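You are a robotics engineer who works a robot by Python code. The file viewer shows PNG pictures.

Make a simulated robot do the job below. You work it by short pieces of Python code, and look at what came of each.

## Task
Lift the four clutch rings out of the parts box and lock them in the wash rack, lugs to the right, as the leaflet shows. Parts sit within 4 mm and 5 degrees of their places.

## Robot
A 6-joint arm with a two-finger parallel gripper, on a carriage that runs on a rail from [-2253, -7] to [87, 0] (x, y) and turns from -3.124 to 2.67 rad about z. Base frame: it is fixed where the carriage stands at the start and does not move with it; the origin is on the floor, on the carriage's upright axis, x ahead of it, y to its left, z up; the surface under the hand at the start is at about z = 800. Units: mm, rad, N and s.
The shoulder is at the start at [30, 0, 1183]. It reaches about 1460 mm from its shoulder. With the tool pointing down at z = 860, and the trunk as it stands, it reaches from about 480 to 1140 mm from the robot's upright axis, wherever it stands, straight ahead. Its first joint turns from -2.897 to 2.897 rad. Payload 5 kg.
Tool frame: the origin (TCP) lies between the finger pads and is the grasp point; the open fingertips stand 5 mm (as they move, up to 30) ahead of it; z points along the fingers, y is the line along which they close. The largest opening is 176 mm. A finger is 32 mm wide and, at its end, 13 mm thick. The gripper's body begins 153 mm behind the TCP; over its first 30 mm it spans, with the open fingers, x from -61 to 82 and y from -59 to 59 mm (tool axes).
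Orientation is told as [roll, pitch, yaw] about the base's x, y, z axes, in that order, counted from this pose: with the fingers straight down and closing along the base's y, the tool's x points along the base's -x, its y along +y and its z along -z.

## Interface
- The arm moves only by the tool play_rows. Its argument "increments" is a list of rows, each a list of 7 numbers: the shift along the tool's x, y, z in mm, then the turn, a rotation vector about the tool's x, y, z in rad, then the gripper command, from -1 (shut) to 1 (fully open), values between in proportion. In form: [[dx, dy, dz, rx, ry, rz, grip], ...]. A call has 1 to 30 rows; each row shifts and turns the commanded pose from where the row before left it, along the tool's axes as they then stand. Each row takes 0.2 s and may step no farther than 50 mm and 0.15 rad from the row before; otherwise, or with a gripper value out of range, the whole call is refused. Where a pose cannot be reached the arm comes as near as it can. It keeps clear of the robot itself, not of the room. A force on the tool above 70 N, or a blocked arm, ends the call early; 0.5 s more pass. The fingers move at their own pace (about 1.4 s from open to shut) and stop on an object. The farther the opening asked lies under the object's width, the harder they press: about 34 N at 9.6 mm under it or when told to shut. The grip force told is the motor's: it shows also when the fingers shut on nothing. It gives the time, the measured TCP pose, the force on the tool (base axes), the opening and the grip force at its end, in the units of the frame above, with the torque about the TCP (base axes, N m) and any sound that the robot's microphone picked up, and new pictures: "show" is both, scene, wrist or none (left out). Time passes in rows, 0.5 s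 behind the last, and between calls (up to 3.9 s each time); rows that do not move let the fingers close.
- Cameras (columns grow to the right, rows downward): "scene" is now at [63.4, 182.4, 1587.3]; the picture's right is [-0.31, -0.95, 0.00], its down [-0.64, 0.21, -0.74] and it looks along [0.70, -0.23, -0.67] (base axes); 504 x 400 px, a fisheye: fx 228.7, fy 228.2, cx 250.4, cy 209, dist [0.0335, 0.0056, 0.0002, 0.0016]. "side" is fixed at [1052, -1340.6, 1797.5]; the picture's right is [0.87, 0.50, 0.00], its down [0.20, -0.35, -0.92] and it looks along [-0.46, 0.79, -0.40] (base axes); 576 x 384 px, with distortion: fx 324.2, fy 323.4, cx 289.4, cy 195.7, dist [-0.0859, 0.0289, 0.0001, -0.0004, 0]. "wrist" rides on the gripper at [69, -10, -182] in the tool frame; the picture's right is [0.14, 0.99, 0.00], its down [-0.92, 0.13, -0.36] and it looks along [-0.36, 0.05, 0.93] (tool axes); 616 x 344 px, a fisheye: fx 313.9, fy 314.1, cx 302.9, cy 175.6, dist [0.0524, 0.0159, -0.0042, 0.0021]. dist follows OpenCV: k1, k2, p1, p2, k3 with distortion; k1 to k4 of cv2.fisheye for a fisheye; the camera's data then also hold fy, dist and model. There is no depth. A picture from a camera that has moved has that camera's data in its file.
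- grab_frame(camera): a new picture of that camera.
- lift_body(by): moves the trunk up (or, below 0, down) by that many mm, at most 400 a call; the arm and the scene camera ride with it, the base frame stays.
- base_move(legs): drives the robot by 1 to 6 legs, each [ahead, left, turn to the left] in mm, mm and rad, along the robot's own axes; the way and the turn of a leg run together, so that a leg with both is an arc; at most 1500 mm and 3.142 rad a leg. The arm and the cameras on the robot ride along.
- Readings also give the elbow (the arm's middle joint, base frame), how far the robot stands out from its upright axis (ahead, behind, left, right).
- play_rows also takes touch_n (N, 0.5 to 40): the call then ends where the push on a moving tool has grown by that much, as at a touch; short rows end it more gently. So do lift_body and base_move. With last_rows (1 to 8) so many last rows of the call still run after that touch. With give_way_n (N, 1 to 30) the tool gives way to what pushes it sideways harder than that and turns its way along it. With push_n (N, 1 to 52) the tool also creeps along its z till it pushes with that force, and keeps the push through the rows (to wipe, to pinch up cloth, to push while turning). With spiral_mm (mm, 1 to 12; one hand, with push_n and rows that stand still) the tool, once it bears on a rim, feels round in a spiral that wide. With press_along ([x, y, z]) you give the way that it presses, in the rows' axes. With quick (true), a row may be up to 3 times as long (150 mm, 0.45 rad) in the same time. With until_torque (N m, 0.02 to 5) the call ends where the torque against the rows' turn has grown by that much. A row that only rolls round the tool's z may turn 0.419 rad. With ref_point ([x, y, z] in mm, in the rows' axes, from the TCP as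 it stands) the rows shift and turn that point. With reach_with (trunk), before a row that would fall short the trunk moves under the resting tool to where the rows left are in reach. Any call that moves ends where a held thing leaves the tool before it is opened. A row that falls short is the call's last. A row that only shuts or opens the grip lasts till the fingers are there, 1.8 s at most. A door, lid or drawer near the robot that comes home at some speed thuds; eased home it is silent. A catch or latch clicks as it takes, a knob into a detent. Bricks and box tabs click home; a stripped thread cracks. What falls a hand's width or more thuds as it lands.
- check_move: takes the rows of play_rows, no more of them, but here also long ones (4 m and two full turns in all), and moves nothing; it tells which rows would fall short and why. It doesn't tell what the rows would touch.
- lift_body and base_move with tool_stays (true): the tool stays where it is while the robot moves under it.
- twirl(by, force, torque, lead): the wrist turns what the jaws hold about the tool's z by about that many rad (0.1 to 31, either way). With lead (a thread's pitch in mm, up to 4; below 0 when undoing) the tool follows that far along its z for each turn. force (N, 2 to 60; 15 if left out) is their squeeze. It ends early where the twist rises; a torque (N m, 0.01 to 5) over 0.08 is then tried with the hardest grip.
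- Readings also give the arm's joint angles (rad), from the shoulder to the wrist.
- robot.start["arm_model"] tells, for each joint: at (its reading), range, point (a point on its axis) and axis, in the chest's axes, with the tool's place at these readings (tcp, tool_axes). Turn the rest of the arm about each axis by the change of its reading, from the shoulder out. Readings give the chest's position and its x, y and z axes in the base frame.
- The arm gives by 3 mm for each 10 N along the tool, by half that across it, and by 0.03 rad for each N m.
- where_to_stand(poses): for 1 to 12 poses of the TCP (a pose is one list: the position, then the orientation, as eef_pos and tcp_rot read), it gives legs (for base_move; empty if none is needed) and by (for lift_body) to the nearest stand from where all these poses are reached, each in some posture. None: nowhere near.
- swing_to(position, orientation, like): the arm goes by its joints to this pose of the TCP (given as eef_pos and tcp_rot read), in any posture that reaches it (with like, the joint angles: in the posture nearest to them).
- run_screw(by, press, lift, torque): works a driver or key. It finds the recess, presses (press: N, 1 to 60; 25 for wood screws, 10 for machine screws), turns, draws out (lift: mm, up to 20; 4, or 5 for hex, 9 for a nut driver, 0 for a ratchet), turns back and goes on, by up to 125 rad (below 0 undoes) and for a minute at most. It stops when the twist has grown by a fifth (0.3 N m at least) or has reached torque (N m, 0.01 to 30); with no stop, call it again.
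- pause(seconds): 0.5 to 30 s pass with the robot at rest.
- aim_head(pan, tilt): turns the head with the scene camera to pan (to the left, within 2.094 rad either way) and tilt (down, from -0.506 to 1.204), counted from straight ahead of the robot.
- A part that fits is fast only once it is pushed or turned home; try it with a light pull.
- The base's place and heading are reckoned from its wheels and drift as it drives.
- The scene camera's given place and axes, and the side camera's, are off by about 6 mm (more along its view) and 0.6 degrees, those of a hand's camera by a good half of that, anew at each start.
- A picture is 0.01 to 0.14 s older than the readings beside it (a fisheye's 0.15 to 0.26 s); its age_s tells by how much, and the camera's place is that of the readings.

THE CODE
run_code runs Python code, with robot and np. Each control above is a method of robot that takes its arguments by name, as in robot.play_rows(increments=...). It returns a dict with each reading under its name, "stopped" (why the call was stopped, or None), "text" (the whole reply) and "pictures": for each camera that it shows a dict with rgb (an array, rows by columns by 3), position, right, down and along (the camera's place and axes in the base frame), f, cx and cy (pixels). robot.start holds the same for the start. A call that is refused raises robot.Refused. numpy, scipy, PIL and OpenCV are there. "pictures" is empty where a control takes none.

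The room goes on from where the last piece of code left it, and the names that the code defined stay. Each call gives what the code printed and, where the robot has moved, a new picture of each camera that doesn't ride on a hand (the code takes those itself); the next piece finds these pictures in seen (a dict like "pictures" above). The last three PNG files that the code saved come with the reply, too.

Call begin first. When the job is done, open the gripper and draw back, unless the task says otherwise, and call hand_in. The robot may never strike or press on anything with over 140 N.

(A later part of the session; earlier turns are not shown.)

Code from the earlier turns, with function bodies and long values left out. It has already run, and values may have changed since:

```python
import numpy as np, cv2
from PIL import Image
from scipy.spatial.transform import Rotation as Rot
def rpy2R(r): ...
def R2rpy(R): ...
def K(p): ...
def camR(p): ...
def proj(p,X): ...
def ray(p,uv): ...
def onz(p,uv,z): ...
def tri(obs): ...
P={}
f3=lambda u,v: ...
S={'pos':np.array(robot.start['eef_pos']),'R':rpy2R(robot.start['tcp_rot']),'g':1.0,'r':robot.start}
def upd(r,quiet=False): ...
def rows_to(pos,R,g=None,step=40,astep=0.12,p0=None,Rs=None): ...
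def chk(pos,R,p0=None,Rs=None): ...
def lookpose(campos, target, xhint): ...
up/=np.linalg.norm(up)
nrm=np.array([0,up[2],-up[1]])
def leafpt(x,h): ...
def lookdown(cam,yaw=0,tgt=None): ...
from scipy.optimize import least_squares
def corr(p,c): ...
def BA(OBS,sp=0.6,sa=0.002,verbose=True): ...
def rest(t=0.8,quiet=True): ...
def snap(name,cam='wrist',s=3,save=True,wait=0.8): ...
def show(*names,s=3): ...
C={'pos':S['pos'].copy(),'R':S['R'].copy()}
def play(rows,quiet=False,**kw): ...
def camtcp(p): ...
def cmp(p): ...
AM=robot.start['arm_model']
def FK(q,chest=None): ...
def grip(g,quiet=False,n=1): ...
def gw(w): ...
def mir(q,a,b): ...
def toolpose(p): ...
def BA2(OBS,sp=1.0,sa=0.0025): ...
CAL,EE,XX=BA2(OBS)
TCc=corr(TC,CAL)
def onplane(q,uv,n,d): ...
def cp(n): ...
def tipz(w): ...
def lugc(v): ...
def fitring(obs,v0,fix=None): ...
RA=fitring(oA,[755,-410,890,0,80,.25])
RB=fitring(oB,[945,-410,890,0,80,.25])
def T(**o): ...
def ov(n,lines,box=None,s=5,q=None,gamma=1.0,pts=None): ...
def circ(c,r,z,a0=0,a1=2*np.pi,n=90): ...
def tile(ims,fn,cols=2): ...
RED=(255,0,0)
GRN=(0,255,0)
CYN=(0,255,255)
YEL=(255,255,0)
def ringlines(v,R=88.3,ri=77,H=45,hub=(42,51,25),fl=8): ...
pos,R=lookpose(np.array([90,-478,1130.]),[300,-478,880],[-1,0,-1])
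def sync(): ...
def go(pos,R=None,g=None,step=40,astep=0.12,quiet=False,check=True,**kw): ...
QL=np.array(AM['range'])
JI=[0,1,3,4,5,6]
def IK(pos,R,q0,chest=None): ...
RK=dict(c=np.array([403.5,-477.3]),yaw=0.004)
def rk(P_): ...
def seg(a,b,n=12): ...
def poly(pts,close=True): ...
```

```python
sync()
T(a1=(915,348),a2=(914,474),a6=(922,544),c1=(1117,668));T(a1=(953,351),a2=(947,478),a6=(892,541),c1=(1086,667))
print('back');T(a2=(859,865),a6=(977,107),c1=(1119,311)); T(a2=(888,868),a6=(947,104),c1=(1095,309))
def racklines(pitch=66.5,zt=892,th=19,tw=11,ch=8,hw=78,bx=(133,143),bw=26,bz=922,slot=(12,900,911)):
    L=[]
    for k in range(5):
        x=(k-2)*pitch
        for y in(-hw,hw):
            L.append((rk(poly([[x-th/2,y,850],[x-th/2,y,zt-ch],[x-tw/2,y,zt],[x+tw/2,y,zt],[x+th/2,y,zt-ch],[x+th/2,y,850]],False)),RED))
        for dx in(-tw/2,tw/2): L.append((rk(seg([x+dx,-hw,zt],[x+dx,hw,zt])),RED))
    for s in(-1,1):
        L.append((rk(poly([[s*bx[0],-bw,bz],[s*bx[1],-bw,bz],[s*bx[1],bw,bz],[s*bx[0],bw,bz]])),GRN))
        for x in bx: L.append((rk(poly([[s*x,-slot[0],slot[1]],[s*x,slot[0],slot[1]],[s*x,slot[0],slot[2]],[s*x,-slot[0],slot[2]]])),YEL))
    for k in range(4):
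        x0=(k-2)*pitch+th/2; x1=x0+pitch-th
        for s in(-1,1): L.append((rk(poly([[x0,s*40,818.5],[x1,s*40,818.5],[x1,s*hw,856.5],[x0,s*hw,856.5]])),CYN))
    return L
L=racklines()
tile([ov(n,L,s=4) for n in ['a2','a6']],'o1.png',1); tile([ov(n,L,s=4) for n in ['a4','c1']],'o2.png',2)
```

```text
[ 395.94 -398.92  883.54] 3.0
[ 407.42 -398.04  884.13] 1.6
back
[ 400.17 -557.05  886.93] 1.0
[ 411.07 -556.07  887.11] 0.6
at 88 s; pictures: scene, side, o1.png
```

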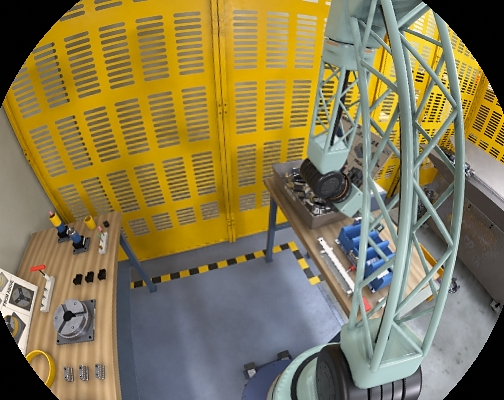

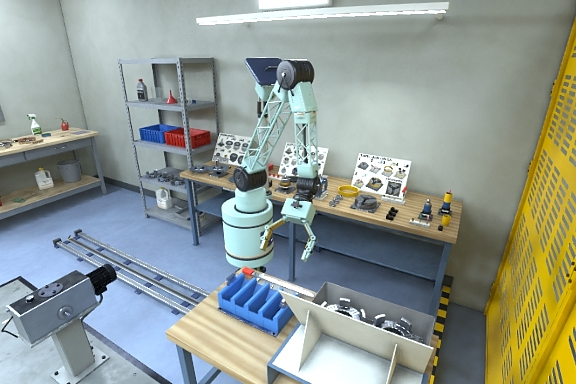

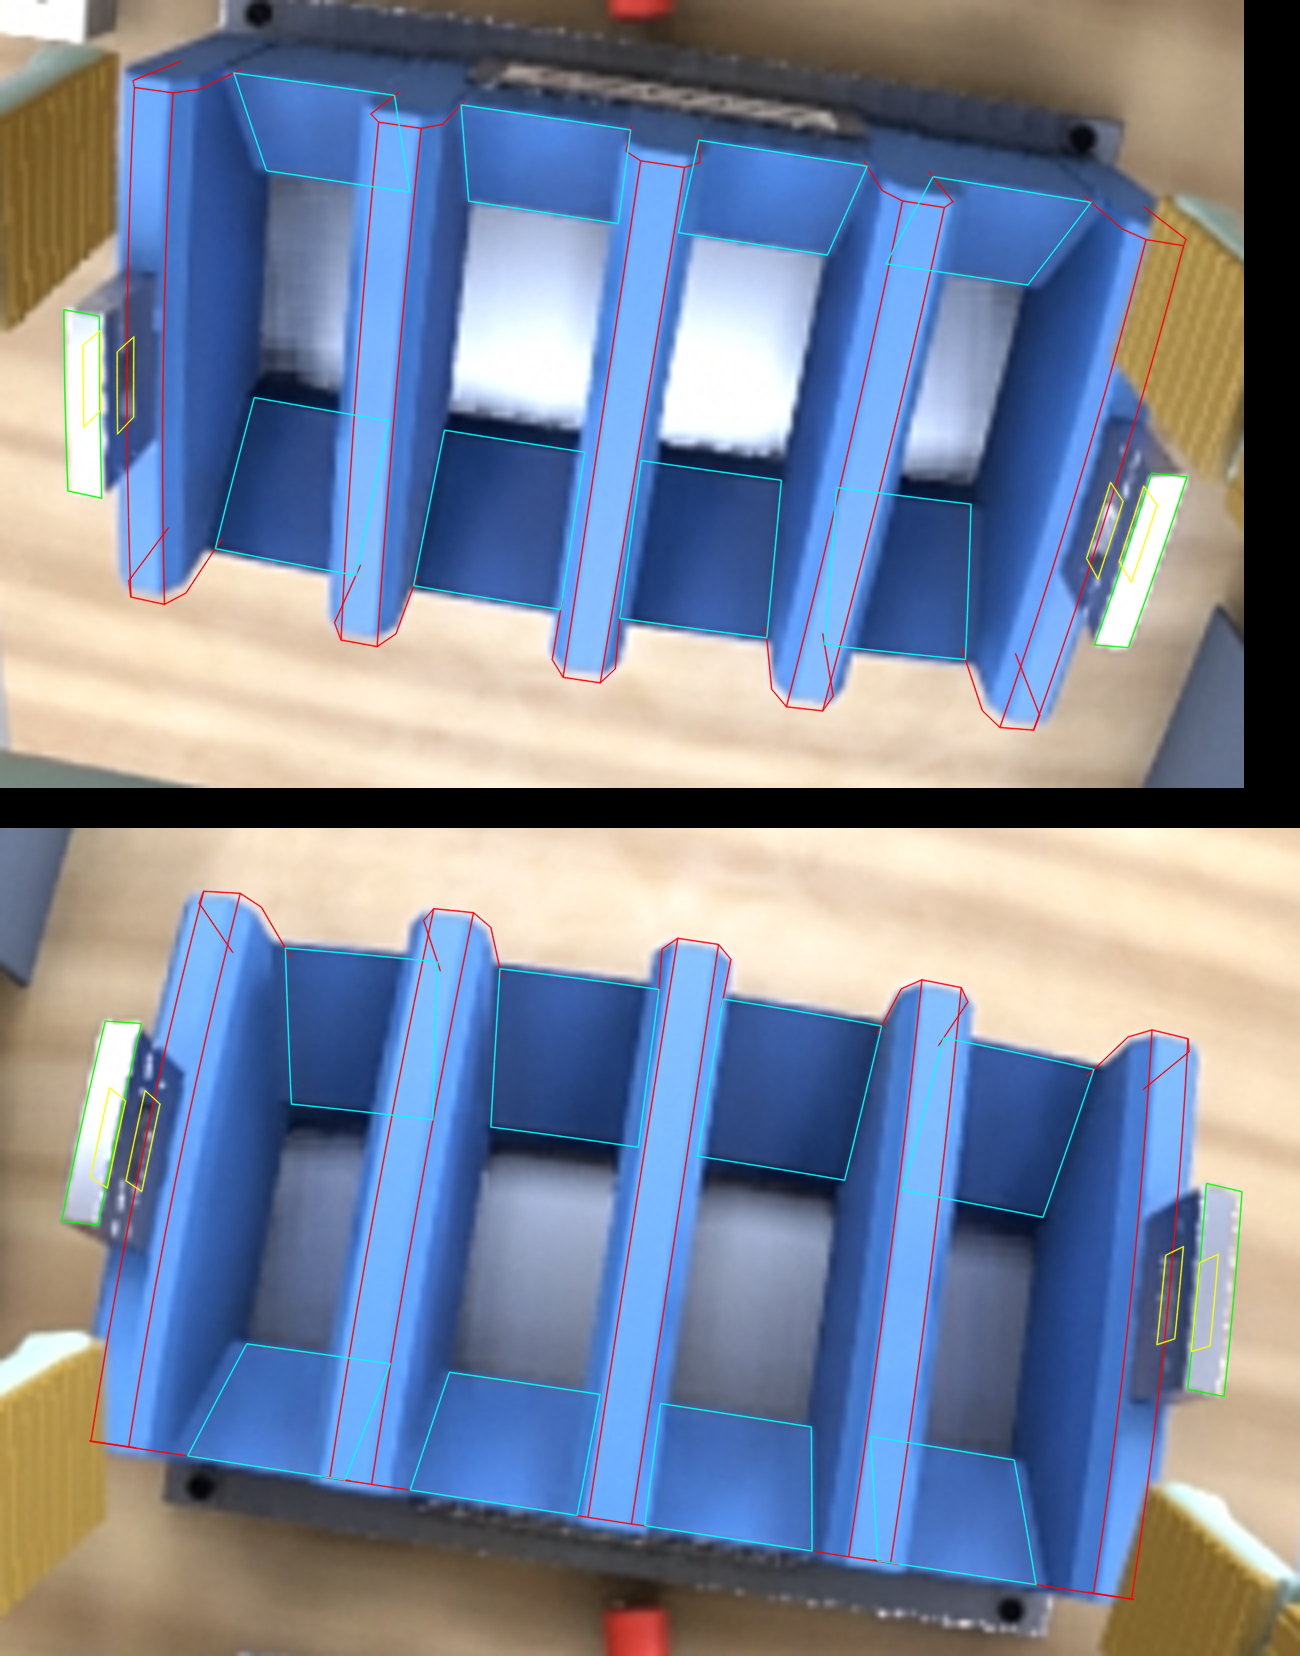

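```python
def sdbox(X,lo,hi):
    lo=np.array(lo,float);hi=np.array(hi,float); q=np.abs(X-(lo+hi)/2)-(hi-lo)/2
    return np.linalg.norm(np.maximum(q,0),axis=1)+np.minimum(q.max(1),0)
def loc(X,c,yaw):
    cs,sn=np.cos(yaw),np.sin(yaw); d=X[:,:2]-c; return np.c_[cs*d[:,0]+sn*d[:,1],-sn*d[:,0]+cs*d[:,1],X[:,2]]
def sd2(a,b): 
    q=np.c_[a,b]; return np.linalg.norm(np.maximum(q,0),axis=1)+np.minimum(q.max(1),0)
def sdring(X,c,Rr):  # c back-plane centre; Rr columns: lug radial, tangential, axis
    Y=(X-c)@Rr; r=np.hypot(Y[:,0],Y[:,1]); h=Y[:,2]; a=(np.arctan2(Y[:,1],Y[:,0])+np.pi/5)%(2*np.pi/5)-np.pi/5
    d=np.minimum(sd2(np.abs(r-65.25)-22.75,np.abs(h-5.5)-5.5),sd2(np.abs(r-46.75)-4.25,np.abs(h-11)-11))
    q=np.c_[np.abs(r-82.75)-5.25,np.abs(h-22)-22,(np.abs(a)-.25)*r]
    return np.minimum(d,np.linalg.norm(np.maximum(q,0),axis=1)+np.minimum(q.max(1),0))
def Rz(a): return Rot.from_rotvec([0,0,a]).as_matrix()
def Ry(a): return Rot.from_rotvec([0,a,0]).as_matrix()
def Rx(a): return Rot.from_rotvec([a,0,0]).as_matrix()
BOX=dict(c=np.array([854.5,-413.5]),yaw=0.019)
RINGS={'A':(np.array([RA[0],RA[1],848.]),Rz(RA[3])),'B':(np.array([RB[0],RB[1],848.5]),Rz(RB[3])),
       'A2':(np.array([RA[0],RA[1],804.]),Rz(RA[3]+.5)),'B2':(np.array([RB[0],RB[1],804.]),Rz(RB[3]+.6))}
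def env(X,skip=()):
    D={}
    D['table']=sdbox(X,[159,-900,700],[1100,-255,799])
    Y=loc(X,RK['c'],RK['yaw'])
    D['rack']=np.min([sdbox(Y,[(k-2)*66.5-9.5,-79,800],[(k-2)*66.5+9.5,79,887]) for k in range(5)]+[sdbox(Y,[-143,-95,790],[143,95,805])],0)
    D['vee']=np.maximum(sdbox(Y,[-143,-79,800],[143,79,857]),(Y[:,2]-778.5-np.abs(Y[:,1]))*.707)
    D['brk']=np.minimum(sdbox(Y,[-143,-26,880],[-133,26,922]),sdbox(Y,[133,-26,880],[143,26,922]))
    Y=loc(X,BOX['c'],BOX['yaw']); t=np.clip((Y[:,2]-803)/104,0,1); hx=203+t*20; hy=104+t*23
    dw=np.abs(sd2(np.abs(Y[:,0])-hx-1,np.abs(Y[:,1])-hy-1))-1.5
    D['box']=np.minimum(sd2(dw,Y[:,2]-907),sdbox(Y,[-204,-105,795],[204,105,804]))
    D['stand']=sdbox(X,[644,-850,790],[1102,-558,926])
    Y=np.c_[X[:,0],(X-[0,-566,925])@up,(X-[0,-566,925])@nrm]; D['leaf']=sdbox(Y,[658,0,-150],[1086,305,3])
    D['bar']=sdbox(X,[195,-338,790],[586,-278,830])
    D['fence']=1250-X[:,0]
    for k,(c,Rr) in RINGS.items(): D[k]=sdring(X,c,Rr)
    return {k:v for k,v in D.items() if k not in skip}
def boxpts(lo,hi,d=6):
    g=[np.linspace(l,h,max(2,int((h-l)/d)+1)) for l,h in zip(lo,hi)]; G=np.stack(np.meshgrid(*g,indexing='ij'),-1).reshape(-1,3)
    return G[(np.isclose(G,lo)|np.isclose(G,hi)).any(1)]
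def cylx(y,z,r=11.5,b=17.5):
    a=np.linspace(0,2*np.pi,16,endpoint=False); return np.array([[x,y+r*np.cos(t),z+r*np.sin(t)] for x in np.linspace(-b,b,7) for t in a])
def hand(w):
    tz=tipz(w); F=[boxpts([-16,w/2,tz-44],[16,w/2+13,tz],4),boxpts([-16,w/2,tz-95],[16,w/2+23,tz-44],5),cylx(w/2+16.5,tz-45),cylx(w/2+17.5,tz-95)]
    for t in np.linspace(0,1,8): F.append(cylx((w/2+17.5)*(1-t)+42*t,(tz-95)*(1-t)-158*t,13))
    F=np.vstack(F); F=np.vstack([F,F*[1,-1,1]])
    a=np.linspace(0,2*np.pi,24,endpoint=False)
    B=np.vstack([boxpts([-61,-60,-255],[61,60,-153],10),boxpts([61,-35,-235],[100,25,-165],10),np.array([[70*np.cos(t),70*np.sin(t),z] for t in a for z in np.arange(-255,-410,-15)])])
    return F,B
def clear(pos,R,w,skip=(),extra=None):
    F,B=hand(w); out={}
    for nm,G in(('f',F),('b',B))+((('x',extra),) if extra is not None else ()):
        for k,v in env(G@R.T+pos,skip).items(): out[nm+':'+k]=v.min()
    return sorted([(round(float(v),1),k) for k,v in out.items()])[:4]
def grasp_in_ring(al,sig,kind='bore',low=2.0):
    # tool pose in ring frame (x = lug radial, y = tangential, z = axis); camera (+x tool) on the upper side
    z=-np.array([0,sig*np.sin(al),np.cos(al)]); x=np.array([0,sig*np.cos(al),-np.sin(al)])
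    R=np.c_[x,np.cross(z,x),z]
    if kind=='bore':
        hl=low; t1=-16*np.cos(al); t2=16*np.cos(al)+(21-hl)*np.tan(al); t0=-(t1+t2)/2; ri=np.sqrt(42.5**2-((t2-t1)/2)**2)
    else:
        hl=11+low; t1=-16*np.cos(al); t2=16*np.cos(al)+(44-hl)*np.tan(al); t0=max(-(t1+t2)/2,-19-t1); ri=np.sqrt(77.5**2-min(19,(t2-t1)/2)**2)
    w=88-ri; tip=np.array([(88+ri)/2,sig*t0,hl+16*np.sin(al)])
    return tip-z*tipz(w),R,w
ZC=903.
def slotpose(k,phi):  # k=1..4 from the left (+x); ring frame with its x at angle phi from the top toward +y
    xb=(2.5-k)*66.5+22; c=rk([xb,0,ZC])[0]
    a=np.array([-1.,0,0]); er=np.array([0,np.sin(phi),np.cos(phi)])
    return c,Rz(RK['yaw'])@np.c_[er,np.cross(a,er),a]
for kind in['bore','lug']:
  for al in [0,15,20,25,30,35]:
    for k in range(1,5):
        phi=np.radians(72 if al else 0); p,Rg,w=grasp_in_ring(np.radians(al),-1,kind); c,Rr=slotpose(k,phi)
        print(kind,al,'slot',k,'w %.1f'%w,clear(c+Rr@p,Rr@Rg,w+10)[:3])
```

```text
bore 0 slot 1 w 48.6 [(-1.6, 'b:brk'), (13.6, 'f:brk'), (19.7, 'b:rack')]
bore 0 slot 2 w 48.6 [(-3.3, 'f:brk'), (-3.1, 'b:brk'), (19.7, 'b:rack')]
bore 0 slot 3 w 48.6 [(-4.0, 'f:brk'), (20.6, 'f:rack'), (53.2, 'b:brk')]
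bore 0 slot 4 w 48.6 [(-3.8, 'f:brk'), (22.4, 'f:rack'), (78.4, 'f:vee')]
bore 15 slot 1 w 49.5 [(-3.1, 'b:brk'), (3.7, 'b:rack'), (9.4, 'f:rack')]
bore 15 slot 2 w 49.5 [(-4.8, 'b:brk'), (3.7, 'b:rack'), (9.4, 'f:rack')]
bore 15 slot 3 w 49.5 [(-4.2, 'f:brk'), (9.4, 'f:rack'), (55.9, 'b:brk')]
bore 15 slot 4 w 49.5 [(-4.8, 'f:brk'), (9.4, 'f:rack'), (56.8, 'f:vee')]
bore 20 slot 1 w 49.7 [(3.6, 'b:brk'), (11.8, 'f:rack'), (13.4, 'f:brk')]
bore 20 slot 2 w 49.7 [(-1.4, 'b:brk'), (11.8, 'f:rack'), (18.9, 'b:rack')]
bore 20 slot 3 w 49.7 [(1.7, 'f:brk'), (11.8, 'f:rack'), (56.5, 'f:vee')]
bore 20 slot 4 w 49.7 [(-4.9, 'f:brk'), (11.8, 'f:rack'), (56.5, 'f:vee')]
bore 25 slot 1 w 49.9 [(13.4, 'f:brk'), (14.2, 'f:rack'), (20.8, 'b:brk')]
bore 25 slot 2 w 49.9 [(2.1, 'b:brk'), (14.2, 'f:rack'), (33.8, 'b:rack')]
bore 25 slot 3 w 49.9 [(9.1, 'f:brk'), (14.2, 'f:rack'), (56.2, 'f:vee')]
bore 25 slot 4 w 49.9 [(-4.9, 'f:brk'), (14.2, 'f:rack'), (56.2, 'f:vee')]
bore 30 slot 1 w 50.2 [(13.4, 'f:brk'), (16.5, 'f:rack'), (38.7, 'b:brk')]
bore 30 slot 2 w 50.2 [(13.5, 'b:brk'), (16.5, 'f:rack'), (48.5, 'b:rack')]
bore 30 slot 3 w 50.2 [(16.5, 'f:rack'), (16.6, 'f:brk'), (56.0, 'f:vee')]
bore 30 slot 4 w 50.2 [(-4.6, 'f:brk'), (16.5, 'f:rack'), (56.0, 'f:vee')]
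bore 35 slot 1 w 50.4 [(13.4, 'f:brk'), (16.8, 'f:rack'), (55.7, 'f:vee')]
bore 35 slot 2 w 50.4 [(16.8, 'f:rack'), (27.8, 'b:brk'), (55.7, 'f:vee')]
bore 35 slot 3 w 50.4 [(16.8, 'f:rack'), (24.1, 'f:brk'), (55.7, 'f:vee')]
bore 35 slot 4 w 50.4 [(-4.5, 'f:brk'), (16.8, 'f:rack'), (55.7, 'f:vee')]
lug 0 slot 1 w 12.2 [(2.9, 'b:brk'), (37.9, 'b:rack'), (42.9, 'f:rack')]
lug 0 slot 2 w 12.2 [(2.9, 'b:brk'), (8.0, 'f:brk'), (37.9, 'b:rack')]
lug 0 slot 3 w 12.2 [(17.6, 'f:brk'), (52.5, 'f:rack'), (62.5, 'b:brk')]
lug 0 slot 4 w 12.2 [(23.8, 'f:brk'), (58.8, 'f:rack'), (102.8, 'f:vee')]
lug 15 slot 1 w 12.9 [(-2.5, 'b:brk'), (12.9, 'b:rack'), (19.5, 'f:rack')]
lug 15 slot 2 w 12.9 [(2.0, 'b:brk'), (12.7, 'f:brk'), (12.9, 'b:rack')]
lug 15 slot 3 w 12.9 [(6.5, 'f:brk'), (19.5, 'f:rack'), (45.4, 'f:vee')]
lug 15 slot 4 w 12.9 [(11.7, 'f:brk'), (19.5, 'f:rack'), (45.4, 'f:vee')]
lug 20 slot 1 w 12.9 [(4.9, 'b:brk'), (21.9, 'f:rack'), (26.2, 'b:rack')]
lug 20 slot 2 w 12.9 [(7.9, 'b:brk'), (21.9, 'f:rack'), (26.0, 'f:brk')]
lug 20 slot 3 w 12.9 [(9.4, 'f:brk'), (21.9, 'f:rack'), (45.3, 'f:vee')]
lug 20 slot 4 w 12.9 [(11.6, 'f:brk'), (21.9, 'f:rack'), (45.3, 'f:vee')]
lug 25 slot 1 w 12.9 [(21.6, 'b:brk'), (22.0, 'f:rack'), (35.4, 'f:brk')]
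lug 25 slot 2 w 12.9 [(12.1, 'b:brk'), (22.0, 'f:rack'), (38.8, 'f:brk')]
lug 25 slot 3 w 12.9 [(15.3, 'f:brk'), (22.0, 'f:rack'), (45.2, 'f:vee')]
lug 25 slot 4 w 12.9 [(11.6, 'f:brk'), (22.0, 'f:rack'), (45.2, 'f:vee')]
lug 30 slot 1 w 12.9 [(21.7, 'f:rack'), (35.5, 'f:brk'), (38.7, 'b:brk')]
lug 30 slot 2 w 12.9 [(21.3, 'b:brk'), (21.7, 'f:rack'), (45.2, 'f:vee')]
lug 30 slot 3 w 12.9 [(21.7, 'f:brk'), (21.7, 'f:rack'), (45.2, 'f:vee')]
lug 30 slot 4 w 12.9 [(11.7, 'f:brk'), (21.7, 'f:rack'), (45.2, 'f:vee')]
lug 35 slot 1 w 12.9 [(21.0, 'f:rack'), (35.6, 'f:brk'), (45.1, 'f:vee')]
lug 35 slot 2 w 12.9 [(21.0, 'f:rack'), (34.2, 'b:brk'), (45.1, 'f:vee')]
lug 35 slot 3 w 12.9 [(21.0, 'f:rack'), (28.3, 'f:brk'), (45.1, 'f:vee')]
lug 35 slot 4 w 12.9 [(11.5, 'f:brk'), (21.0, 'f:rack'), (45.1, 'f:vee')]
at 88 s; pictures: none, as the robot has not moved
```

```python
rng=np.random.default_rng(0)
def allIK(pos,R,n=14,chest=None):
    sols=[]
    for i in range(n):
        q0=np.array([np.arctan2(-pos[1],pos[0])+rng.normal()*.3,.7,0,1.8,rng.uniform(-2.7,2.7),rng.uniform(-1.8,1.8),rng.uniform(-2.8,2.8)])
        q,e=IK(pos,R,q0,chest)
        if e<.5 and not any(np.abs(q-s).max()<.05 for s in sols): sols.append(q)
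    return sols
def ringgrasp(name,k,al,sig,kind='bore',low=2.):
    c,Rr=RINGS[name]; Rr=Rr@Rz(k*2*np.pi/5); p,Rg,w=grasp_in_ring(al,sig,kind,low); return c+Rr@p,Rr@Rg,w,Rr
al=np.radians(28)
for name in 'AB':
  for k in range(5):
    for sig in(-1,1):
        pos,R,w,Rr=ringgrasp(name,k,al,sig); cl=clear(pos,R,w+14,skip=(name,))
        print(name,k,sig,'th %.0f'%np.degrees(np.arctan2(Rr[1,0],Rr[0,0])),cl[:2],allIK(pos,R,6) if cl[0][0]>3 else '')
for sig in(-1,1):
    for k in(1,2,3,4):
        p,Rg,w=grasp_in_ring(al,sig); c,Rr=slotpose(k,-sig*np.radians(72))
        print('slot',k,'sig',sig,c+Rr@p,allIK(c+Rr@p,Rr@Rg),allIK(c+Rr@p+[0,0,130],Rr@Rg))
```

```text
A 0 -1 th 31 [(1.0, 'f:B'), (19.1, 'f:B2')] 
A 0 1 th 31 [(12.9, 'f:B'), (16.0, 'f:A2')] [array([ 0.34,  0.82,  0.  ,  1.91,  1.63, -0.3 , -1.  ]), array([ 0.33,  0.82,  0.  ,  1.91, -1.51,  0.31,  2.14])]
A 1 -1 th 103 [(-1.5, 'f:box'), (19.4, 'f:A2')] 
A 1 1 th 103 [(5.9, 'f:box'), (16.0, 'f:A2')] [array([ 0.62,  0.78,  0.  ,  2.05,  1.65,  0.36, -2.44]), array([ 0.62,  0.78,  0.  ,  2.05, -1.49, -0.36,  0.7 ])]
A 2 -1 th 175 [(0.4, 'f:box'), (19.4, 'f:A2')] 
A 2 1 th 175 [(-1.5, 'f:box'), (8.1, 'b:leaf')] 
A 3 -1 th -113 [(10.6, 'f:box'), (19.4, 'f:A2')] [array([ 0.64,  0.79,  0.  ,  2.03,  2.5 ,  0.19, -2.72]), array([ 0.64,  0.79,  0.  ,  2.03, -0.64, -0.19,  0.42])]
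A 3 1 th -113 [(-0.9, 'f:box'), (7.7, 'f:stand')] 
A 4 -1 th -41 [(-12.9, 'b:leaf'), (16.4, 'f:box')] 
A 4 1 th -41 [(12.5, 'f:B'), (16.0, 'f:A2')] [array([ 0.36,  1.03,  0.  ,  1.34,  2.6 , -1.03, -0.88]), array([ 0.36,  1.03,  0.  ,  1.34, -0.54,  1.03,  2.26])]
B 0 -1 th 68 [(9.1, 'f:box'), (24.8, 'f:B2')] []
B 0 1 th 68 [(-1.3, 'f:box'), (24.1, 'f:B2')] 
B 1 -1 th 140 [(16.3, 'f:box'), (24.8, 'f:B2')] [array([ 0.24,  1.12,  0.  ,  1.09, -0.47,  1.2 ,  2.26]), array([ 0.24,  1.12,  0.  ,  1.09,  2.67, -1.2 , -0.88])]
B 1 1 th 140 [(11.5, 'f:A'), (24.1, 'f:B2')] [array([ 0.57,  0.99,  0.  ,  1.43, -2.43, -0.79,  1.17]), array([ 0.57,  0.99,  0.  ,  1.43,  0.71,  0.79, -1.97])]
B 2 -1 th -148 [(1.1, 'f:A'), (19.9, 'f:A2')] 
B 2 1 th -148 [(-6.7, 'b:leaf'), (14.2, 'f:A')] 
B 3 -1 th -76 [(-1.5, 'f:box'), (14.7, 'f:stand')] 
B 3 1 th -76 [(7.6, 'f:box'), (24.1, 'f:B2')] []
B 4 -1 th -4 [(3.1, 'f:box'), (4.9, 'b:leaf')] []
B 4 1 th -4 [(-1.5, 'f:box'), (24.1, 'f:B2')] 
slot 1 sig -1 [ 489.02 -419.87  931.05] [array([1.23, 0.9 , 0.  , 2.42, 1.83, 1.15, 0.16]), array([ 1.23,  0.9 ,  0.  ,  2.42, -1.32, -1.15, -2.98])] [array([1.23, 0.64, 0.  , 2.44, 1.71, 1.1 , 0.42]), array([ 1.23,  0.64,  0.  ,  2.44, -1.43, -1.1 , -2.72])]
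slot 2 sig -1 [ 422.52 -420.13  931.05] [array([1.36, 0.9 , 0.  , 2.46, 1.72, 1.13, 0.11])] [array([1.36, 0.64, 0.  , 2.48, 1.6 , 1.11, 0.38]), array([ 1.36,  0.64,  0.  ,  2.48, -1.54, -1.11, -2.76])]
slot 3 sig -1 [ 356.02 -420.4   931.05] [array([1.5 , 0.91, 0.  , 2.48, 1.59, 1.1 , 0.08])] [array([ 1.5 ,  0.63,  0.  ,  2.5 , -1.67, -1.11, -2.78]), array([1.5 , 0.63, 0.  , 2.5 , 1.47, 1.11, 0.37])]
slot 4 sig -1 [ 289.52 -420.66  931.05] [array([1.64, 0.91, 0.  , 2.47, 1.46, 1.07, 0.09])] [array([ 1.64,  0.63,  0.  ,  2.5 , -1.82, -1.11, -2.78]), array([1.64, 0.63, 0.  , 2.5 , 1.33, 1.11, 0.37])]
slot 1 sig 1 [ 489.48 -534.05  931.05] [array([ 1.24,  0.9 ,  0.  ,  2.38, -1.03, -1.18,  2.65]), array([ 1.24,  0.9 ,  0.  ,  2.39,  2.11,  1.18, -0.49])] [array([ 1.24,  0.65,  0.  ,  2.41,  2.01,  1.07, -0.26]), array([ 1.24,  0.65,  0.  ,  2.41, -1.13, -1.07,  2.88])]
slot 2 sig 1 [ 422.98 -534.31  931.05] [array([ 1.37,  0.9 ,  0.  ,  2.42,  2.01,  1.18, -0.54]), array([ 1.37,  0.9 ,  0.  ,  2.42, -1.14, -1.18,  2.61])] [array([ 1.37,  0.64,  0.  ,  2.44, -1.24, -1.09,  2.85]), array([ 1.37,  0.64,  0.  ,  2.44,  1.9 ,  1.09, -0.29])]
slot 3 sig 1 [ 356.48 -534.58  931.05] [array([ 1.5 ,  0.9 ,  0.  ,  2.44,  1.89,  1.16, -0.57])] [array([ 1.5 ,  0.64,  0.  ,  2.46,  1.77,  1.1 , -0.3 ]), array([ 1.5 ,  0.64,  0.  ,  2.46, -1.37, -1.1 ,  2.84])]
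slot 4 sig 1 [ 289.98 -534.85  931.05] [array([ 1.64,  0.9 ,  0.  ,  2.44,  1.75,  1.14, -0.57]), array([ 1.64,  0.9 ,  0.  ,  2.44, -1.39, -1.14,  2.57])] [array([ 1.64,  0.64,  0.  ,  2.46,  1.64,  1.1 , -0.3 ]), array([ 1.64,  0.64,  0.  ,  2.46, -1.5 , -1.1 ,  2.84])]
at 88 s; pictures: none, as the robot has not moved
```

```python
ns=[n for n in P if 'q' in P[n] and not n.startswith('g')]
dE=np.array([camtcp(P[n])[0]-P[n]['eef'] for n in ns]); dF=np.array([camtcp(P[n])[0]-FK(P[n]['q'])[0] for n in ns])
rE=np.array([Rot.from_matrix(camtcp(P[n])[1]@P[n]['R'].T).as_rotvec() for n in ns]); rF=np.array([Rot.from_matrix(camtcp(P[n])[1]@FK(P[n]['q'])[1].T).as_rotvec() for n in ns])
print('cam-eef',dE.mean(0),dE.std(0),'cam-fk',dF.mean(0),dF.std(0),'eef-fk sd',(dE-dF).std(0))
print('rot',rE.mean(0)*1e3,rE.std(0)*1e3,rF.mean(0)*1e3,rF.std(0)*1e3,(rE-rF).std(0)*1e3)
bE,bF,brE,brF=dE.mean(0),dF.mean(0),rE.mean(0),rF.mean(0)
def fuse(eef,R,q,p=None):
    f,Rf=FK(q); ps=[eef+bE,f+bF]; Rs=[Rot.from_rotvec(brE).as_matrix()@R,Rot.from_rotvec(brF).as_matrix()@Rf]
    if p is not None: t,Rc=camtcp(p); ps.append(t); Rs.append(Rc)
    return np.mean(ps,0),Rot.from_matrix(np.array(Rs)).mean().as_matrix()
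def est(): return fuse(S['pos'],S['R'],S['r']['joint angles'])
def pose_of(n): p=P[n]; return fuse(p['eef'],p['R'],p['q'],p)
def camat(pos,R):
    q=dict(TCc); q['position']=pos+R@TCc['position']; q['right'],q['down'],q['along']=camR(TCc)@R.T; return q
def cp(n):
    if n in EE: return corr(P[n],CAL+EE[n])
    if 'q' in P[n]: return camat(*pose_of(n))
    return corr(P[n],CAL)
def trim(pos,R,n=2,tol=0.7,quiet=True):
    for i in range(n):
        rest(0.6); p,Re=est(); d=pos-p; dR=R@Re.T; rv=Rot.from_matrix(dR).as_rotvec()
        if np.linalg.norm(d)<tol and np.linalg.norm(rv)<.004: break
        go(C['pos']+d,dR@C['R'],quiet=True,check=False)
    rest(0.6); p,Re=est(); print('  trim err',p-pos,Rot.from_matrix(Re@R.T).as_rotvec()*1e3)
def ringpts():
    L=[circ([0,0],88,0,n=80),circ([0,0],88,10,n=80),circ([0,0],65,0,n=50),circ([0,0],43,0,n=40),circ([0,0],47,22,n=40)]
    for k in range(5):
        for h in(22,33,44):
            for r in(78,88): L.append(circ([0,0],r,h,k*2*np.pi/5-.25,k*2*np.pi/5+.25,7))
    return np.vstack(L)
RP=ringpts()
def jplan(qs,step=25,astep=0.08):
    poses=[]; 
    for a,b in zip(qs[:-1],qs[1:]):
        a=np.array(a,float);b=np.array(b,float); ts=np.linspace(0,1,41); F=[FK(a+(b-a)*t) for t in ts]
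        cost=[max(np.linalg.norm(F[i+1][0]-F[i][0])/step,np.linalg.norm(Rot.from_matrix(F[i+1][1]@F[i][1].T).as_rotvec())/astep,np.abs(b-a).max()/40/(1.6*astep)) for i in range(40)]
        cs=np.r_[0,np.cumsum(cost)]; n=max(1,int(np.ceil(cs[-1])))
        for t in np.interp(np.arange(1,n+1)/n*cs[-1],cs,ts): q=a+(b-a)*t; p,R=FK(q); poses.append((p+bF,R,q))
    return poses
def pathclear(poses,w,extra=None,skip=()):
    cl=[(clear(p,R,w,skip,extra)[0],i) for i,(p,R,q) in enumerate(poses)]
    print(' path n',len(poses),'min clear',min(cl),'tcp lo',np.min([p for p,_,_ in poses],0),'hi',np.max([p for p,_,_ in poses],0)); return min(cl)[0][0]
def runposes(poses,g=None,**kw):
    g=S['g'] if g is None else g
    for i in range(0,len(poses),30):
        rows=[];p0,R0_=C['pos'],C['R']
        for p,R,q in poses[i:i+30]:
            rows+=rows_to(p,R,g,49,0.149,p0,R0_); p0,R0_=p,R
        assert len(rows)<=30
        t=robot.check_move(increments=rows)['text']
        if 'every row is in reach' not in t: raise RuntimeError(t)
        r=play(rows,quiet=i+30<len(poses),**kw)
        if r['stopped']: print('STOPPED',r['stopped']); return r
    return r
def qnow(): return np.array(S['r']['joint angles'])
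def ik(pos,R,q0):
    q,e=IK(np.array(pos)-bF,R,q0); assert e<.5,(e,q); return q
al=np.radians(28)
GP,GR,GW,GRr=ringgrasp('A',0,al,1)
q1=ik(GP+[0,0,130],GR,[0.33,0.82,0,1.91,-1.51,0.31,2.14]); print(q1)
path=jplan([qnow(),q1]); 
if pathclear(path,176)>25:
    runposes(path,gw(GW+16)); trim(GP+[0,0,130],GR); snap('p1')
```

```text
cam-eef [0.54 0.7  0.8 ] [0.91 1.02 0.75] cam-fk [0.82 1.16 1.2 ] [0.88 0.83 0.62] eef-fk sd [0.67 0.88 0.5 ]
rot [-1.02 -0.13  2.52] [1.81 1.83 1.94] [-0.45  0.08  2.37] [1.33 1.59 1.5 ] [1.13 1.96 2.09]
[ 0.34  0.66  0.    1.89 -0.98  0.37  1.58]
 path n 35 min clear ((37.0, 'f:box'), 20) tcp lo [ 480.85 -392.2  1002.44] hi [ 804.26 -375.38 1052.77]
t 95.8 pos [805.4, -374.1, 1019.1] rot [0.001, -0.488, -1.033] F [-0.3, -0.8, 0.4] T [0.03, -0.02, 0.05] open 65.7 gf 0.1 stop None
    {'joint angles': [0.333, 0.649, 0.0, 1.883, -0.96, 0.375, 1.564], "joints allow a turn about the tool's z of": [1.396, -4.538]}
  trim err [0.06 0.75 0.32] [-8.36 -0.88  2.35]
at 100 s; pictures: scene, side, p1.png
```

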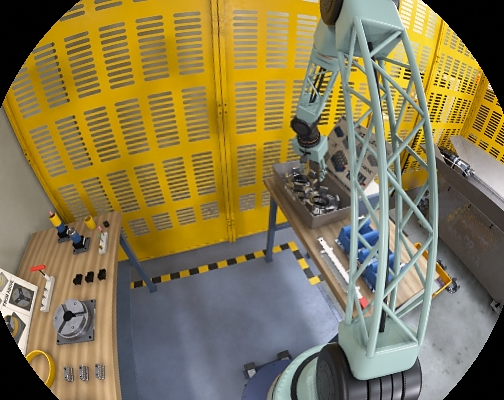

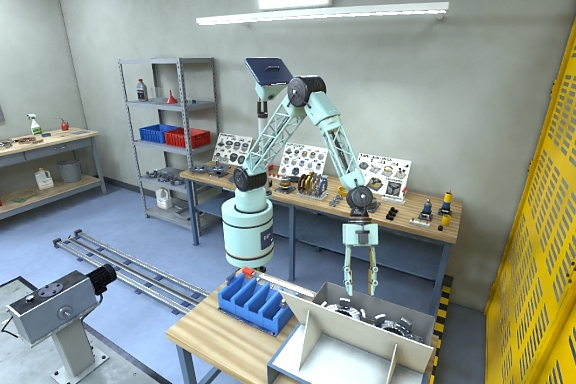

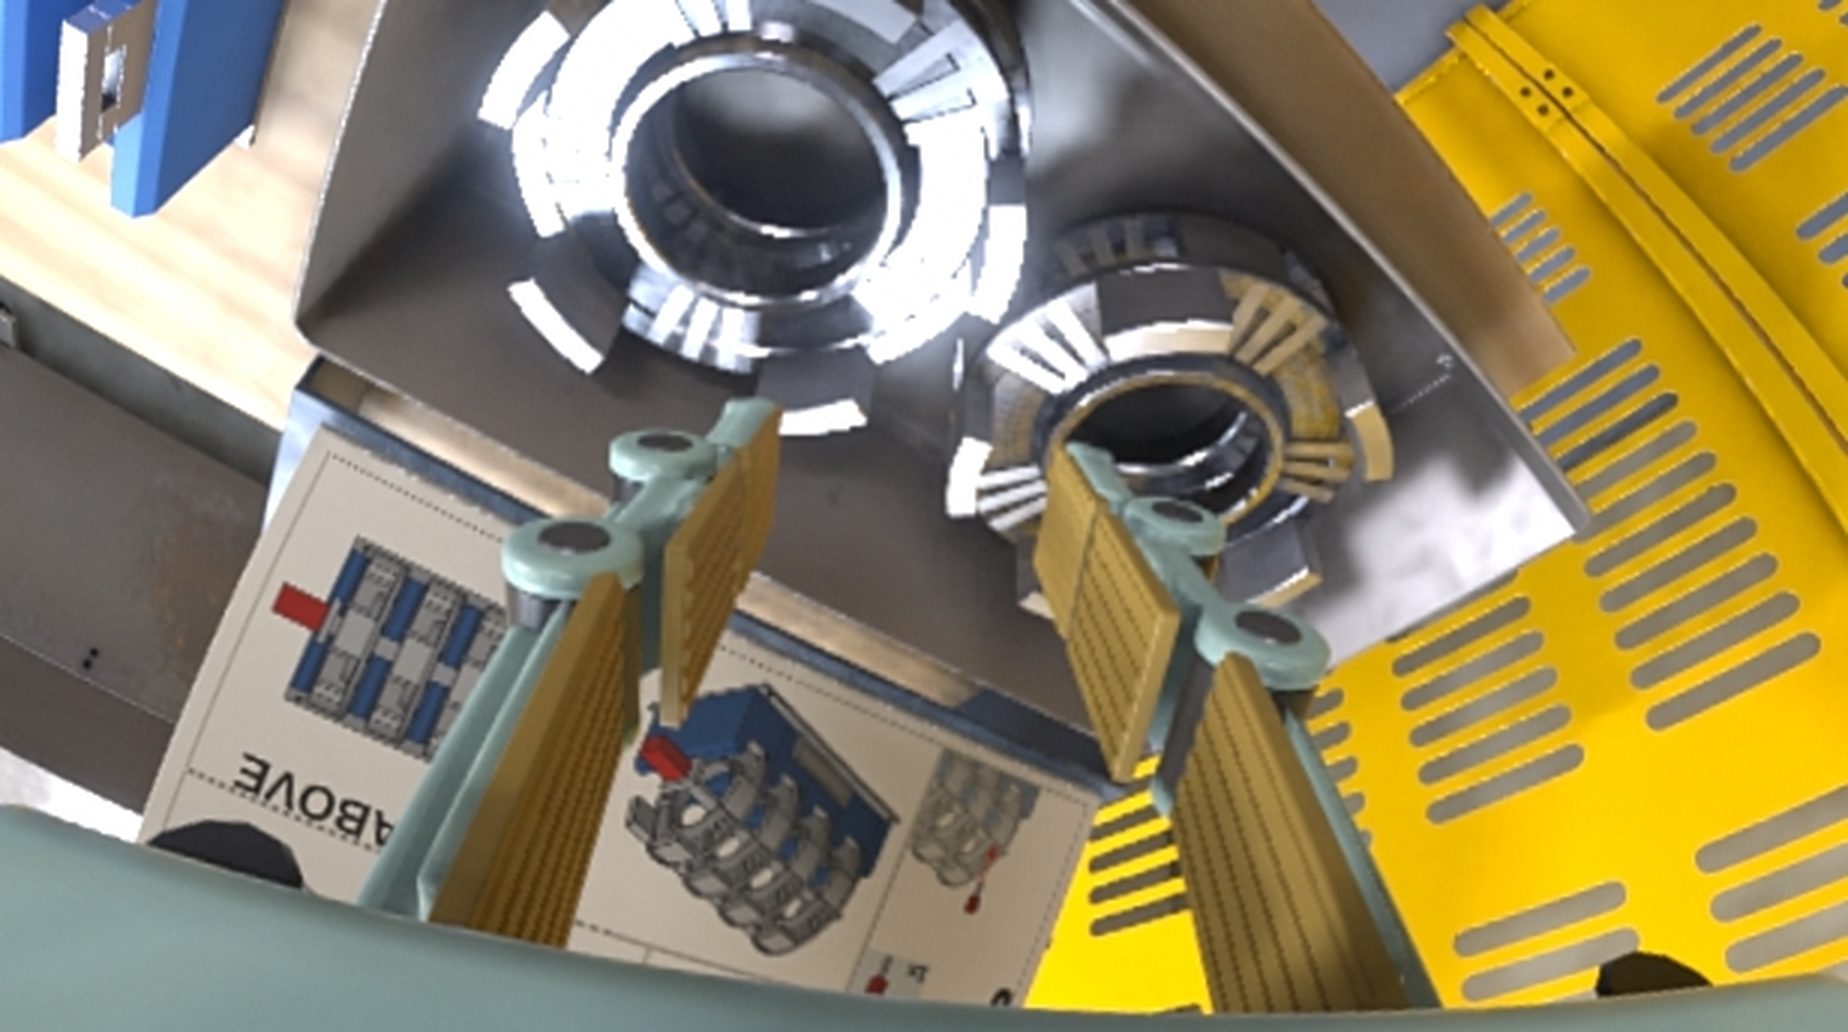

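```python
def rlines(c,Rr,col=RED):
    L=[]
    for k in range(5):
        a=k*2*np.pi/5
        o=circ([0,0],88,44,a-.25,a+.25,8); i=circ([0,0],77.5,44,a+.25,a-.25,8); L.append((np.vstack([o,i,o[:1]]),col))
    L+=[(circ([0,0],42.5,22),GRN),(circ([0,0],51,22),GRN),(circ([0,0],88,10),CYN)]
    return [(X@Rr.T+c,cc) for X,cc in L]
go(C['pos']-[0,0,80],quiet=True); trim(GP+[0,0,50],GR); snap('p2',save=False)
Image.fromarray(ov('p2',rlines(*RINGS['A'])+rlines(*RINGS['B']),box=(100,0,520,300),s=4)).save('o1.png')
print(S['r']['joint angles'])
```

```text
trim err [ 0.87  0.24 -1.53] [-1.84 -1.71 -0.71]
[0.335, 0.759, 0.0, 1.908, -1.309, 0.318, 1.93]
at 104 s; pictures: scene, side, o1.png
```

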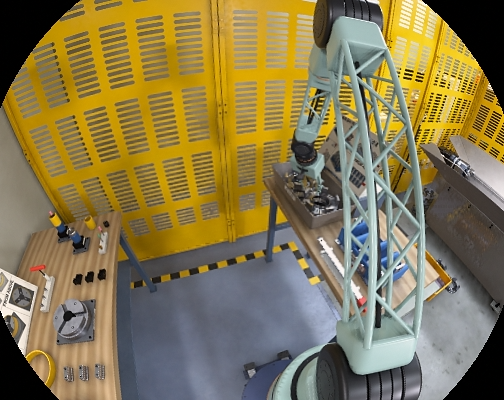

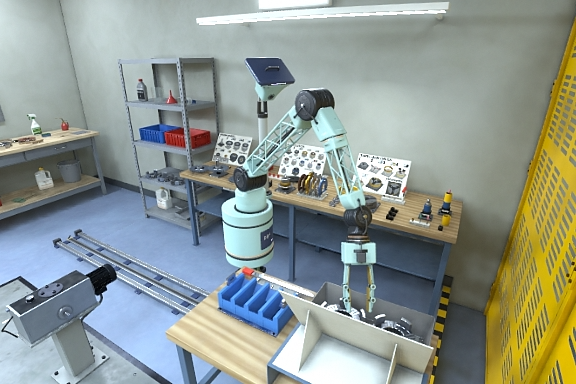

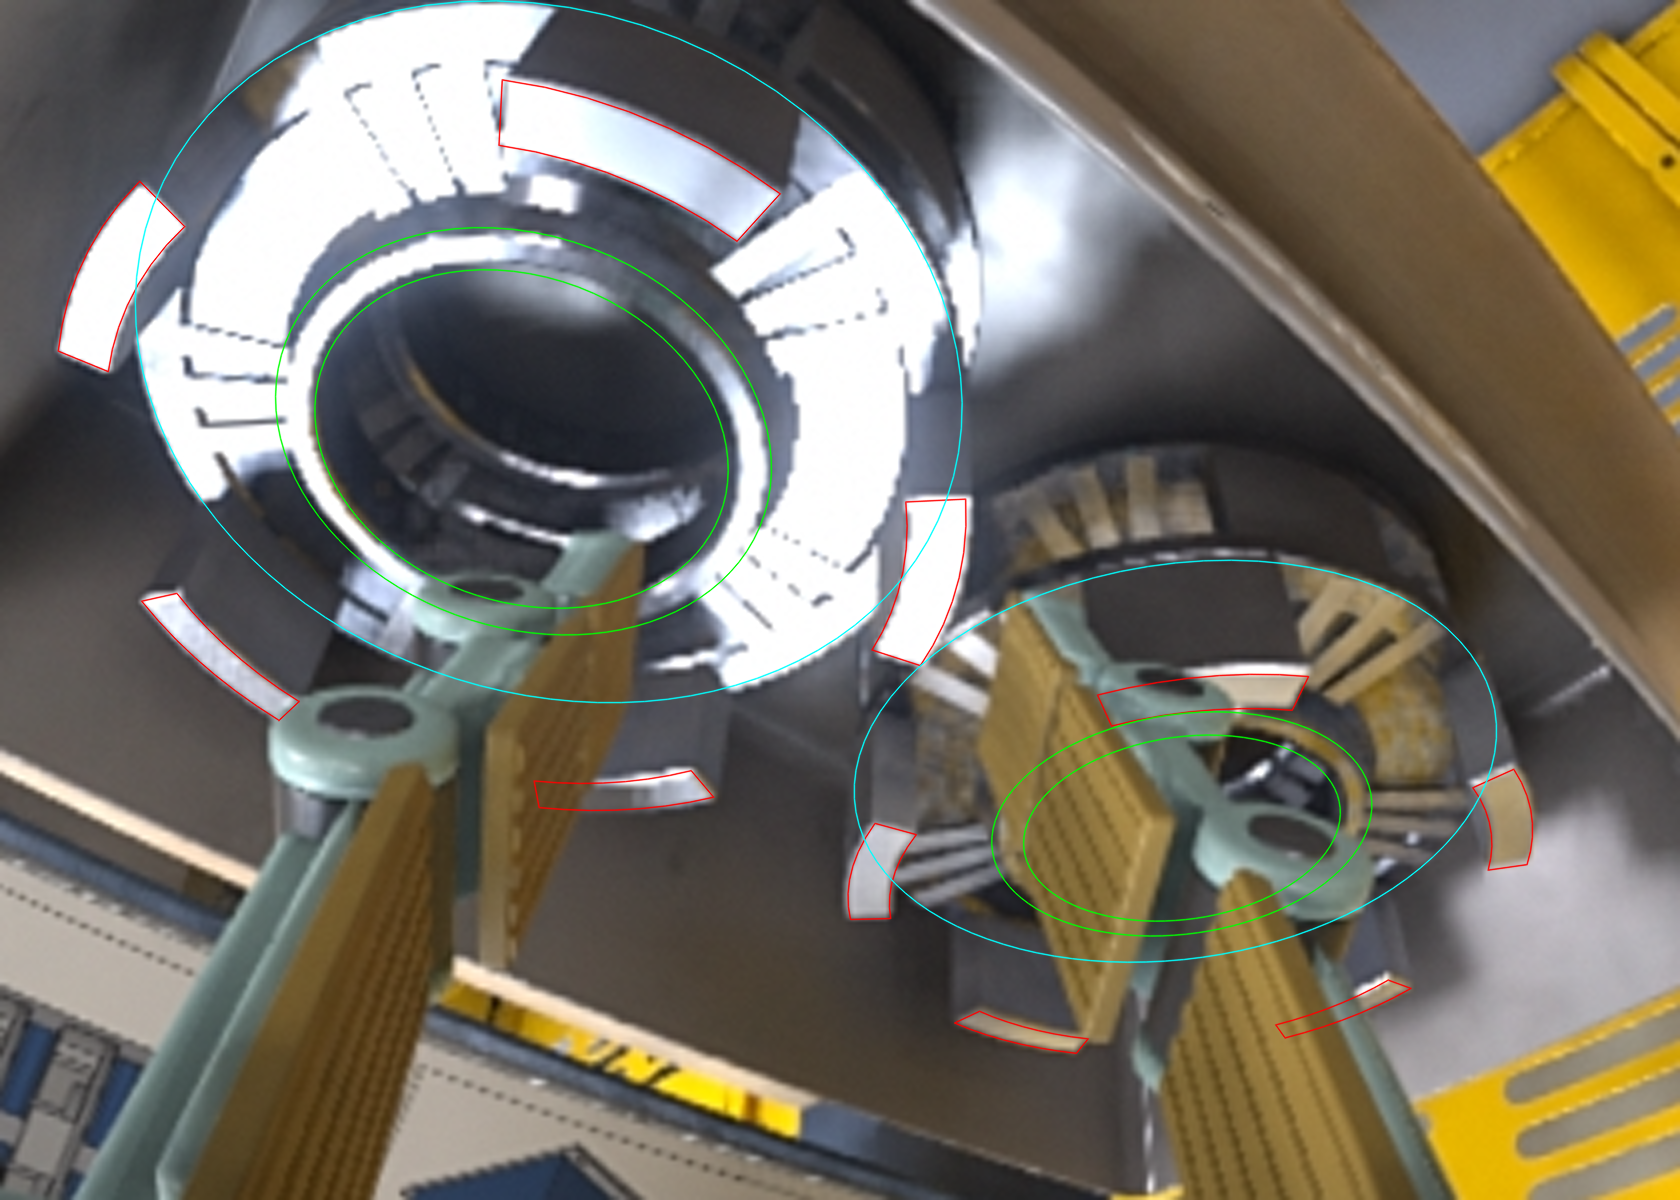

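```python
r=go(C['pos']-[0,0,48.5],step=10,touch_n=6); trim(GP,GR,n=1)
snap('p3',save=False)
grip(gw(GW+2)); grip(-1); r=rest(0.8,False); snap('p4',save=False)
go(C['pos']+[0,0,15],step=3); rest(1.0,False); snap('p5',save=False)
tile([ov(n,rlines(*RINGS['A']),box=(100,0,420,260),s=3) for n in['p3','p4']]+[ov('p5',rlines(RINGS['A'][0]+[0,0,15],RINGS['A'][1]),box=(100,0,420,260),s=3)],'o1.png')
```

```text
t 106.5 pos [805.1, -375.3, 884.3] rot [0.002, -0.49, -1.032] F [0.5, 0.4, 0.4] T [0.02, -0.06, -0.01] open 65.7 gf 0.1 stop None
    {'joint angles': [0.335, 0.824, 0.0, 1.909, -1.51, 0.307, 2.143], "joints allow a turn about the tool's z of": [0.873, -5.061]}
  trim err [ 0.97  0.38 -0.16] [1.75 6.01 0.39]
t 109.9 pos [806.5, -375.8, 882.9] rot [-0.003, -0.483, -1.027] F [2.4, 1.8, -0.1] T [0.01, -0.08, 0.03] open 52.1 gf 0.9 stop None
    {'mean force': [0.87, 0.34, 0.19], 'joint angles': [0.337, 0.824, 0.0, 1.906, -1.478, 0.305, 2.108], "joints allow a turn about the tool's z of": [0.873, -5.061]}
t 110.9 pos [805.3, -376.2, 883.4] rot [0.003, -0.487, -1.03] F [3.6, 2.8, 0.2] T [-0.09, -0.31, -0.26] open 49.8 gf 33.4 stop None
    {'mean force': [2.99, 1.86, 0.08], 'joint angles': [0.337, 0.824, 0.0, 1.911, -1.515, 0.3, 2.145], "joints allow a turn about the tool's z of": [0.873, -5.061]}
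t 111.7 pos [805.2, -376.2, 883.4] rot [0.003, -0.487, -1.03] F [2.4, 1.6, -0.5] T [-0.14, -0.23, -0.28] open 49.8 gf 33.2 stop None
    {'mean force': [2.57, 2.73, 0.25], 'joint angles': [0.337, 0.824, 0.0, 1.911, -1.515, 0.3, 2.145]}
t 114.0 pos [804.3, -377.5, 901.6] rot [-0.006, -0.485, -1.011] F [0.6, -1.7, -8.6] T [0.01, -0.04, 0.29] open 49.0 gf 33.6 stop None
    {'joint angles': [0.339, 0.801, 0.0, 1.908, -1.417, 0.304, 2.025], "joints allow a turn about the tool's z of": [0.873, -5.061]}
t 115.0 pos [804.7, -377.7, 898.3] rot [-0.018, -0.489, -1.008] F [-0.4, -2.1, -11.6] T [-0.03, -0.03, 0.27] open 49.0 gf 33.0 stop None
    {'mean force': [0.22, -1.82, -11.43], 'joint angles': [0.333, 0.805, 0.0, 1.906, -1.426, 0.316, 2.037]}
at 116 s; pictures: scene, side, o1.png
```

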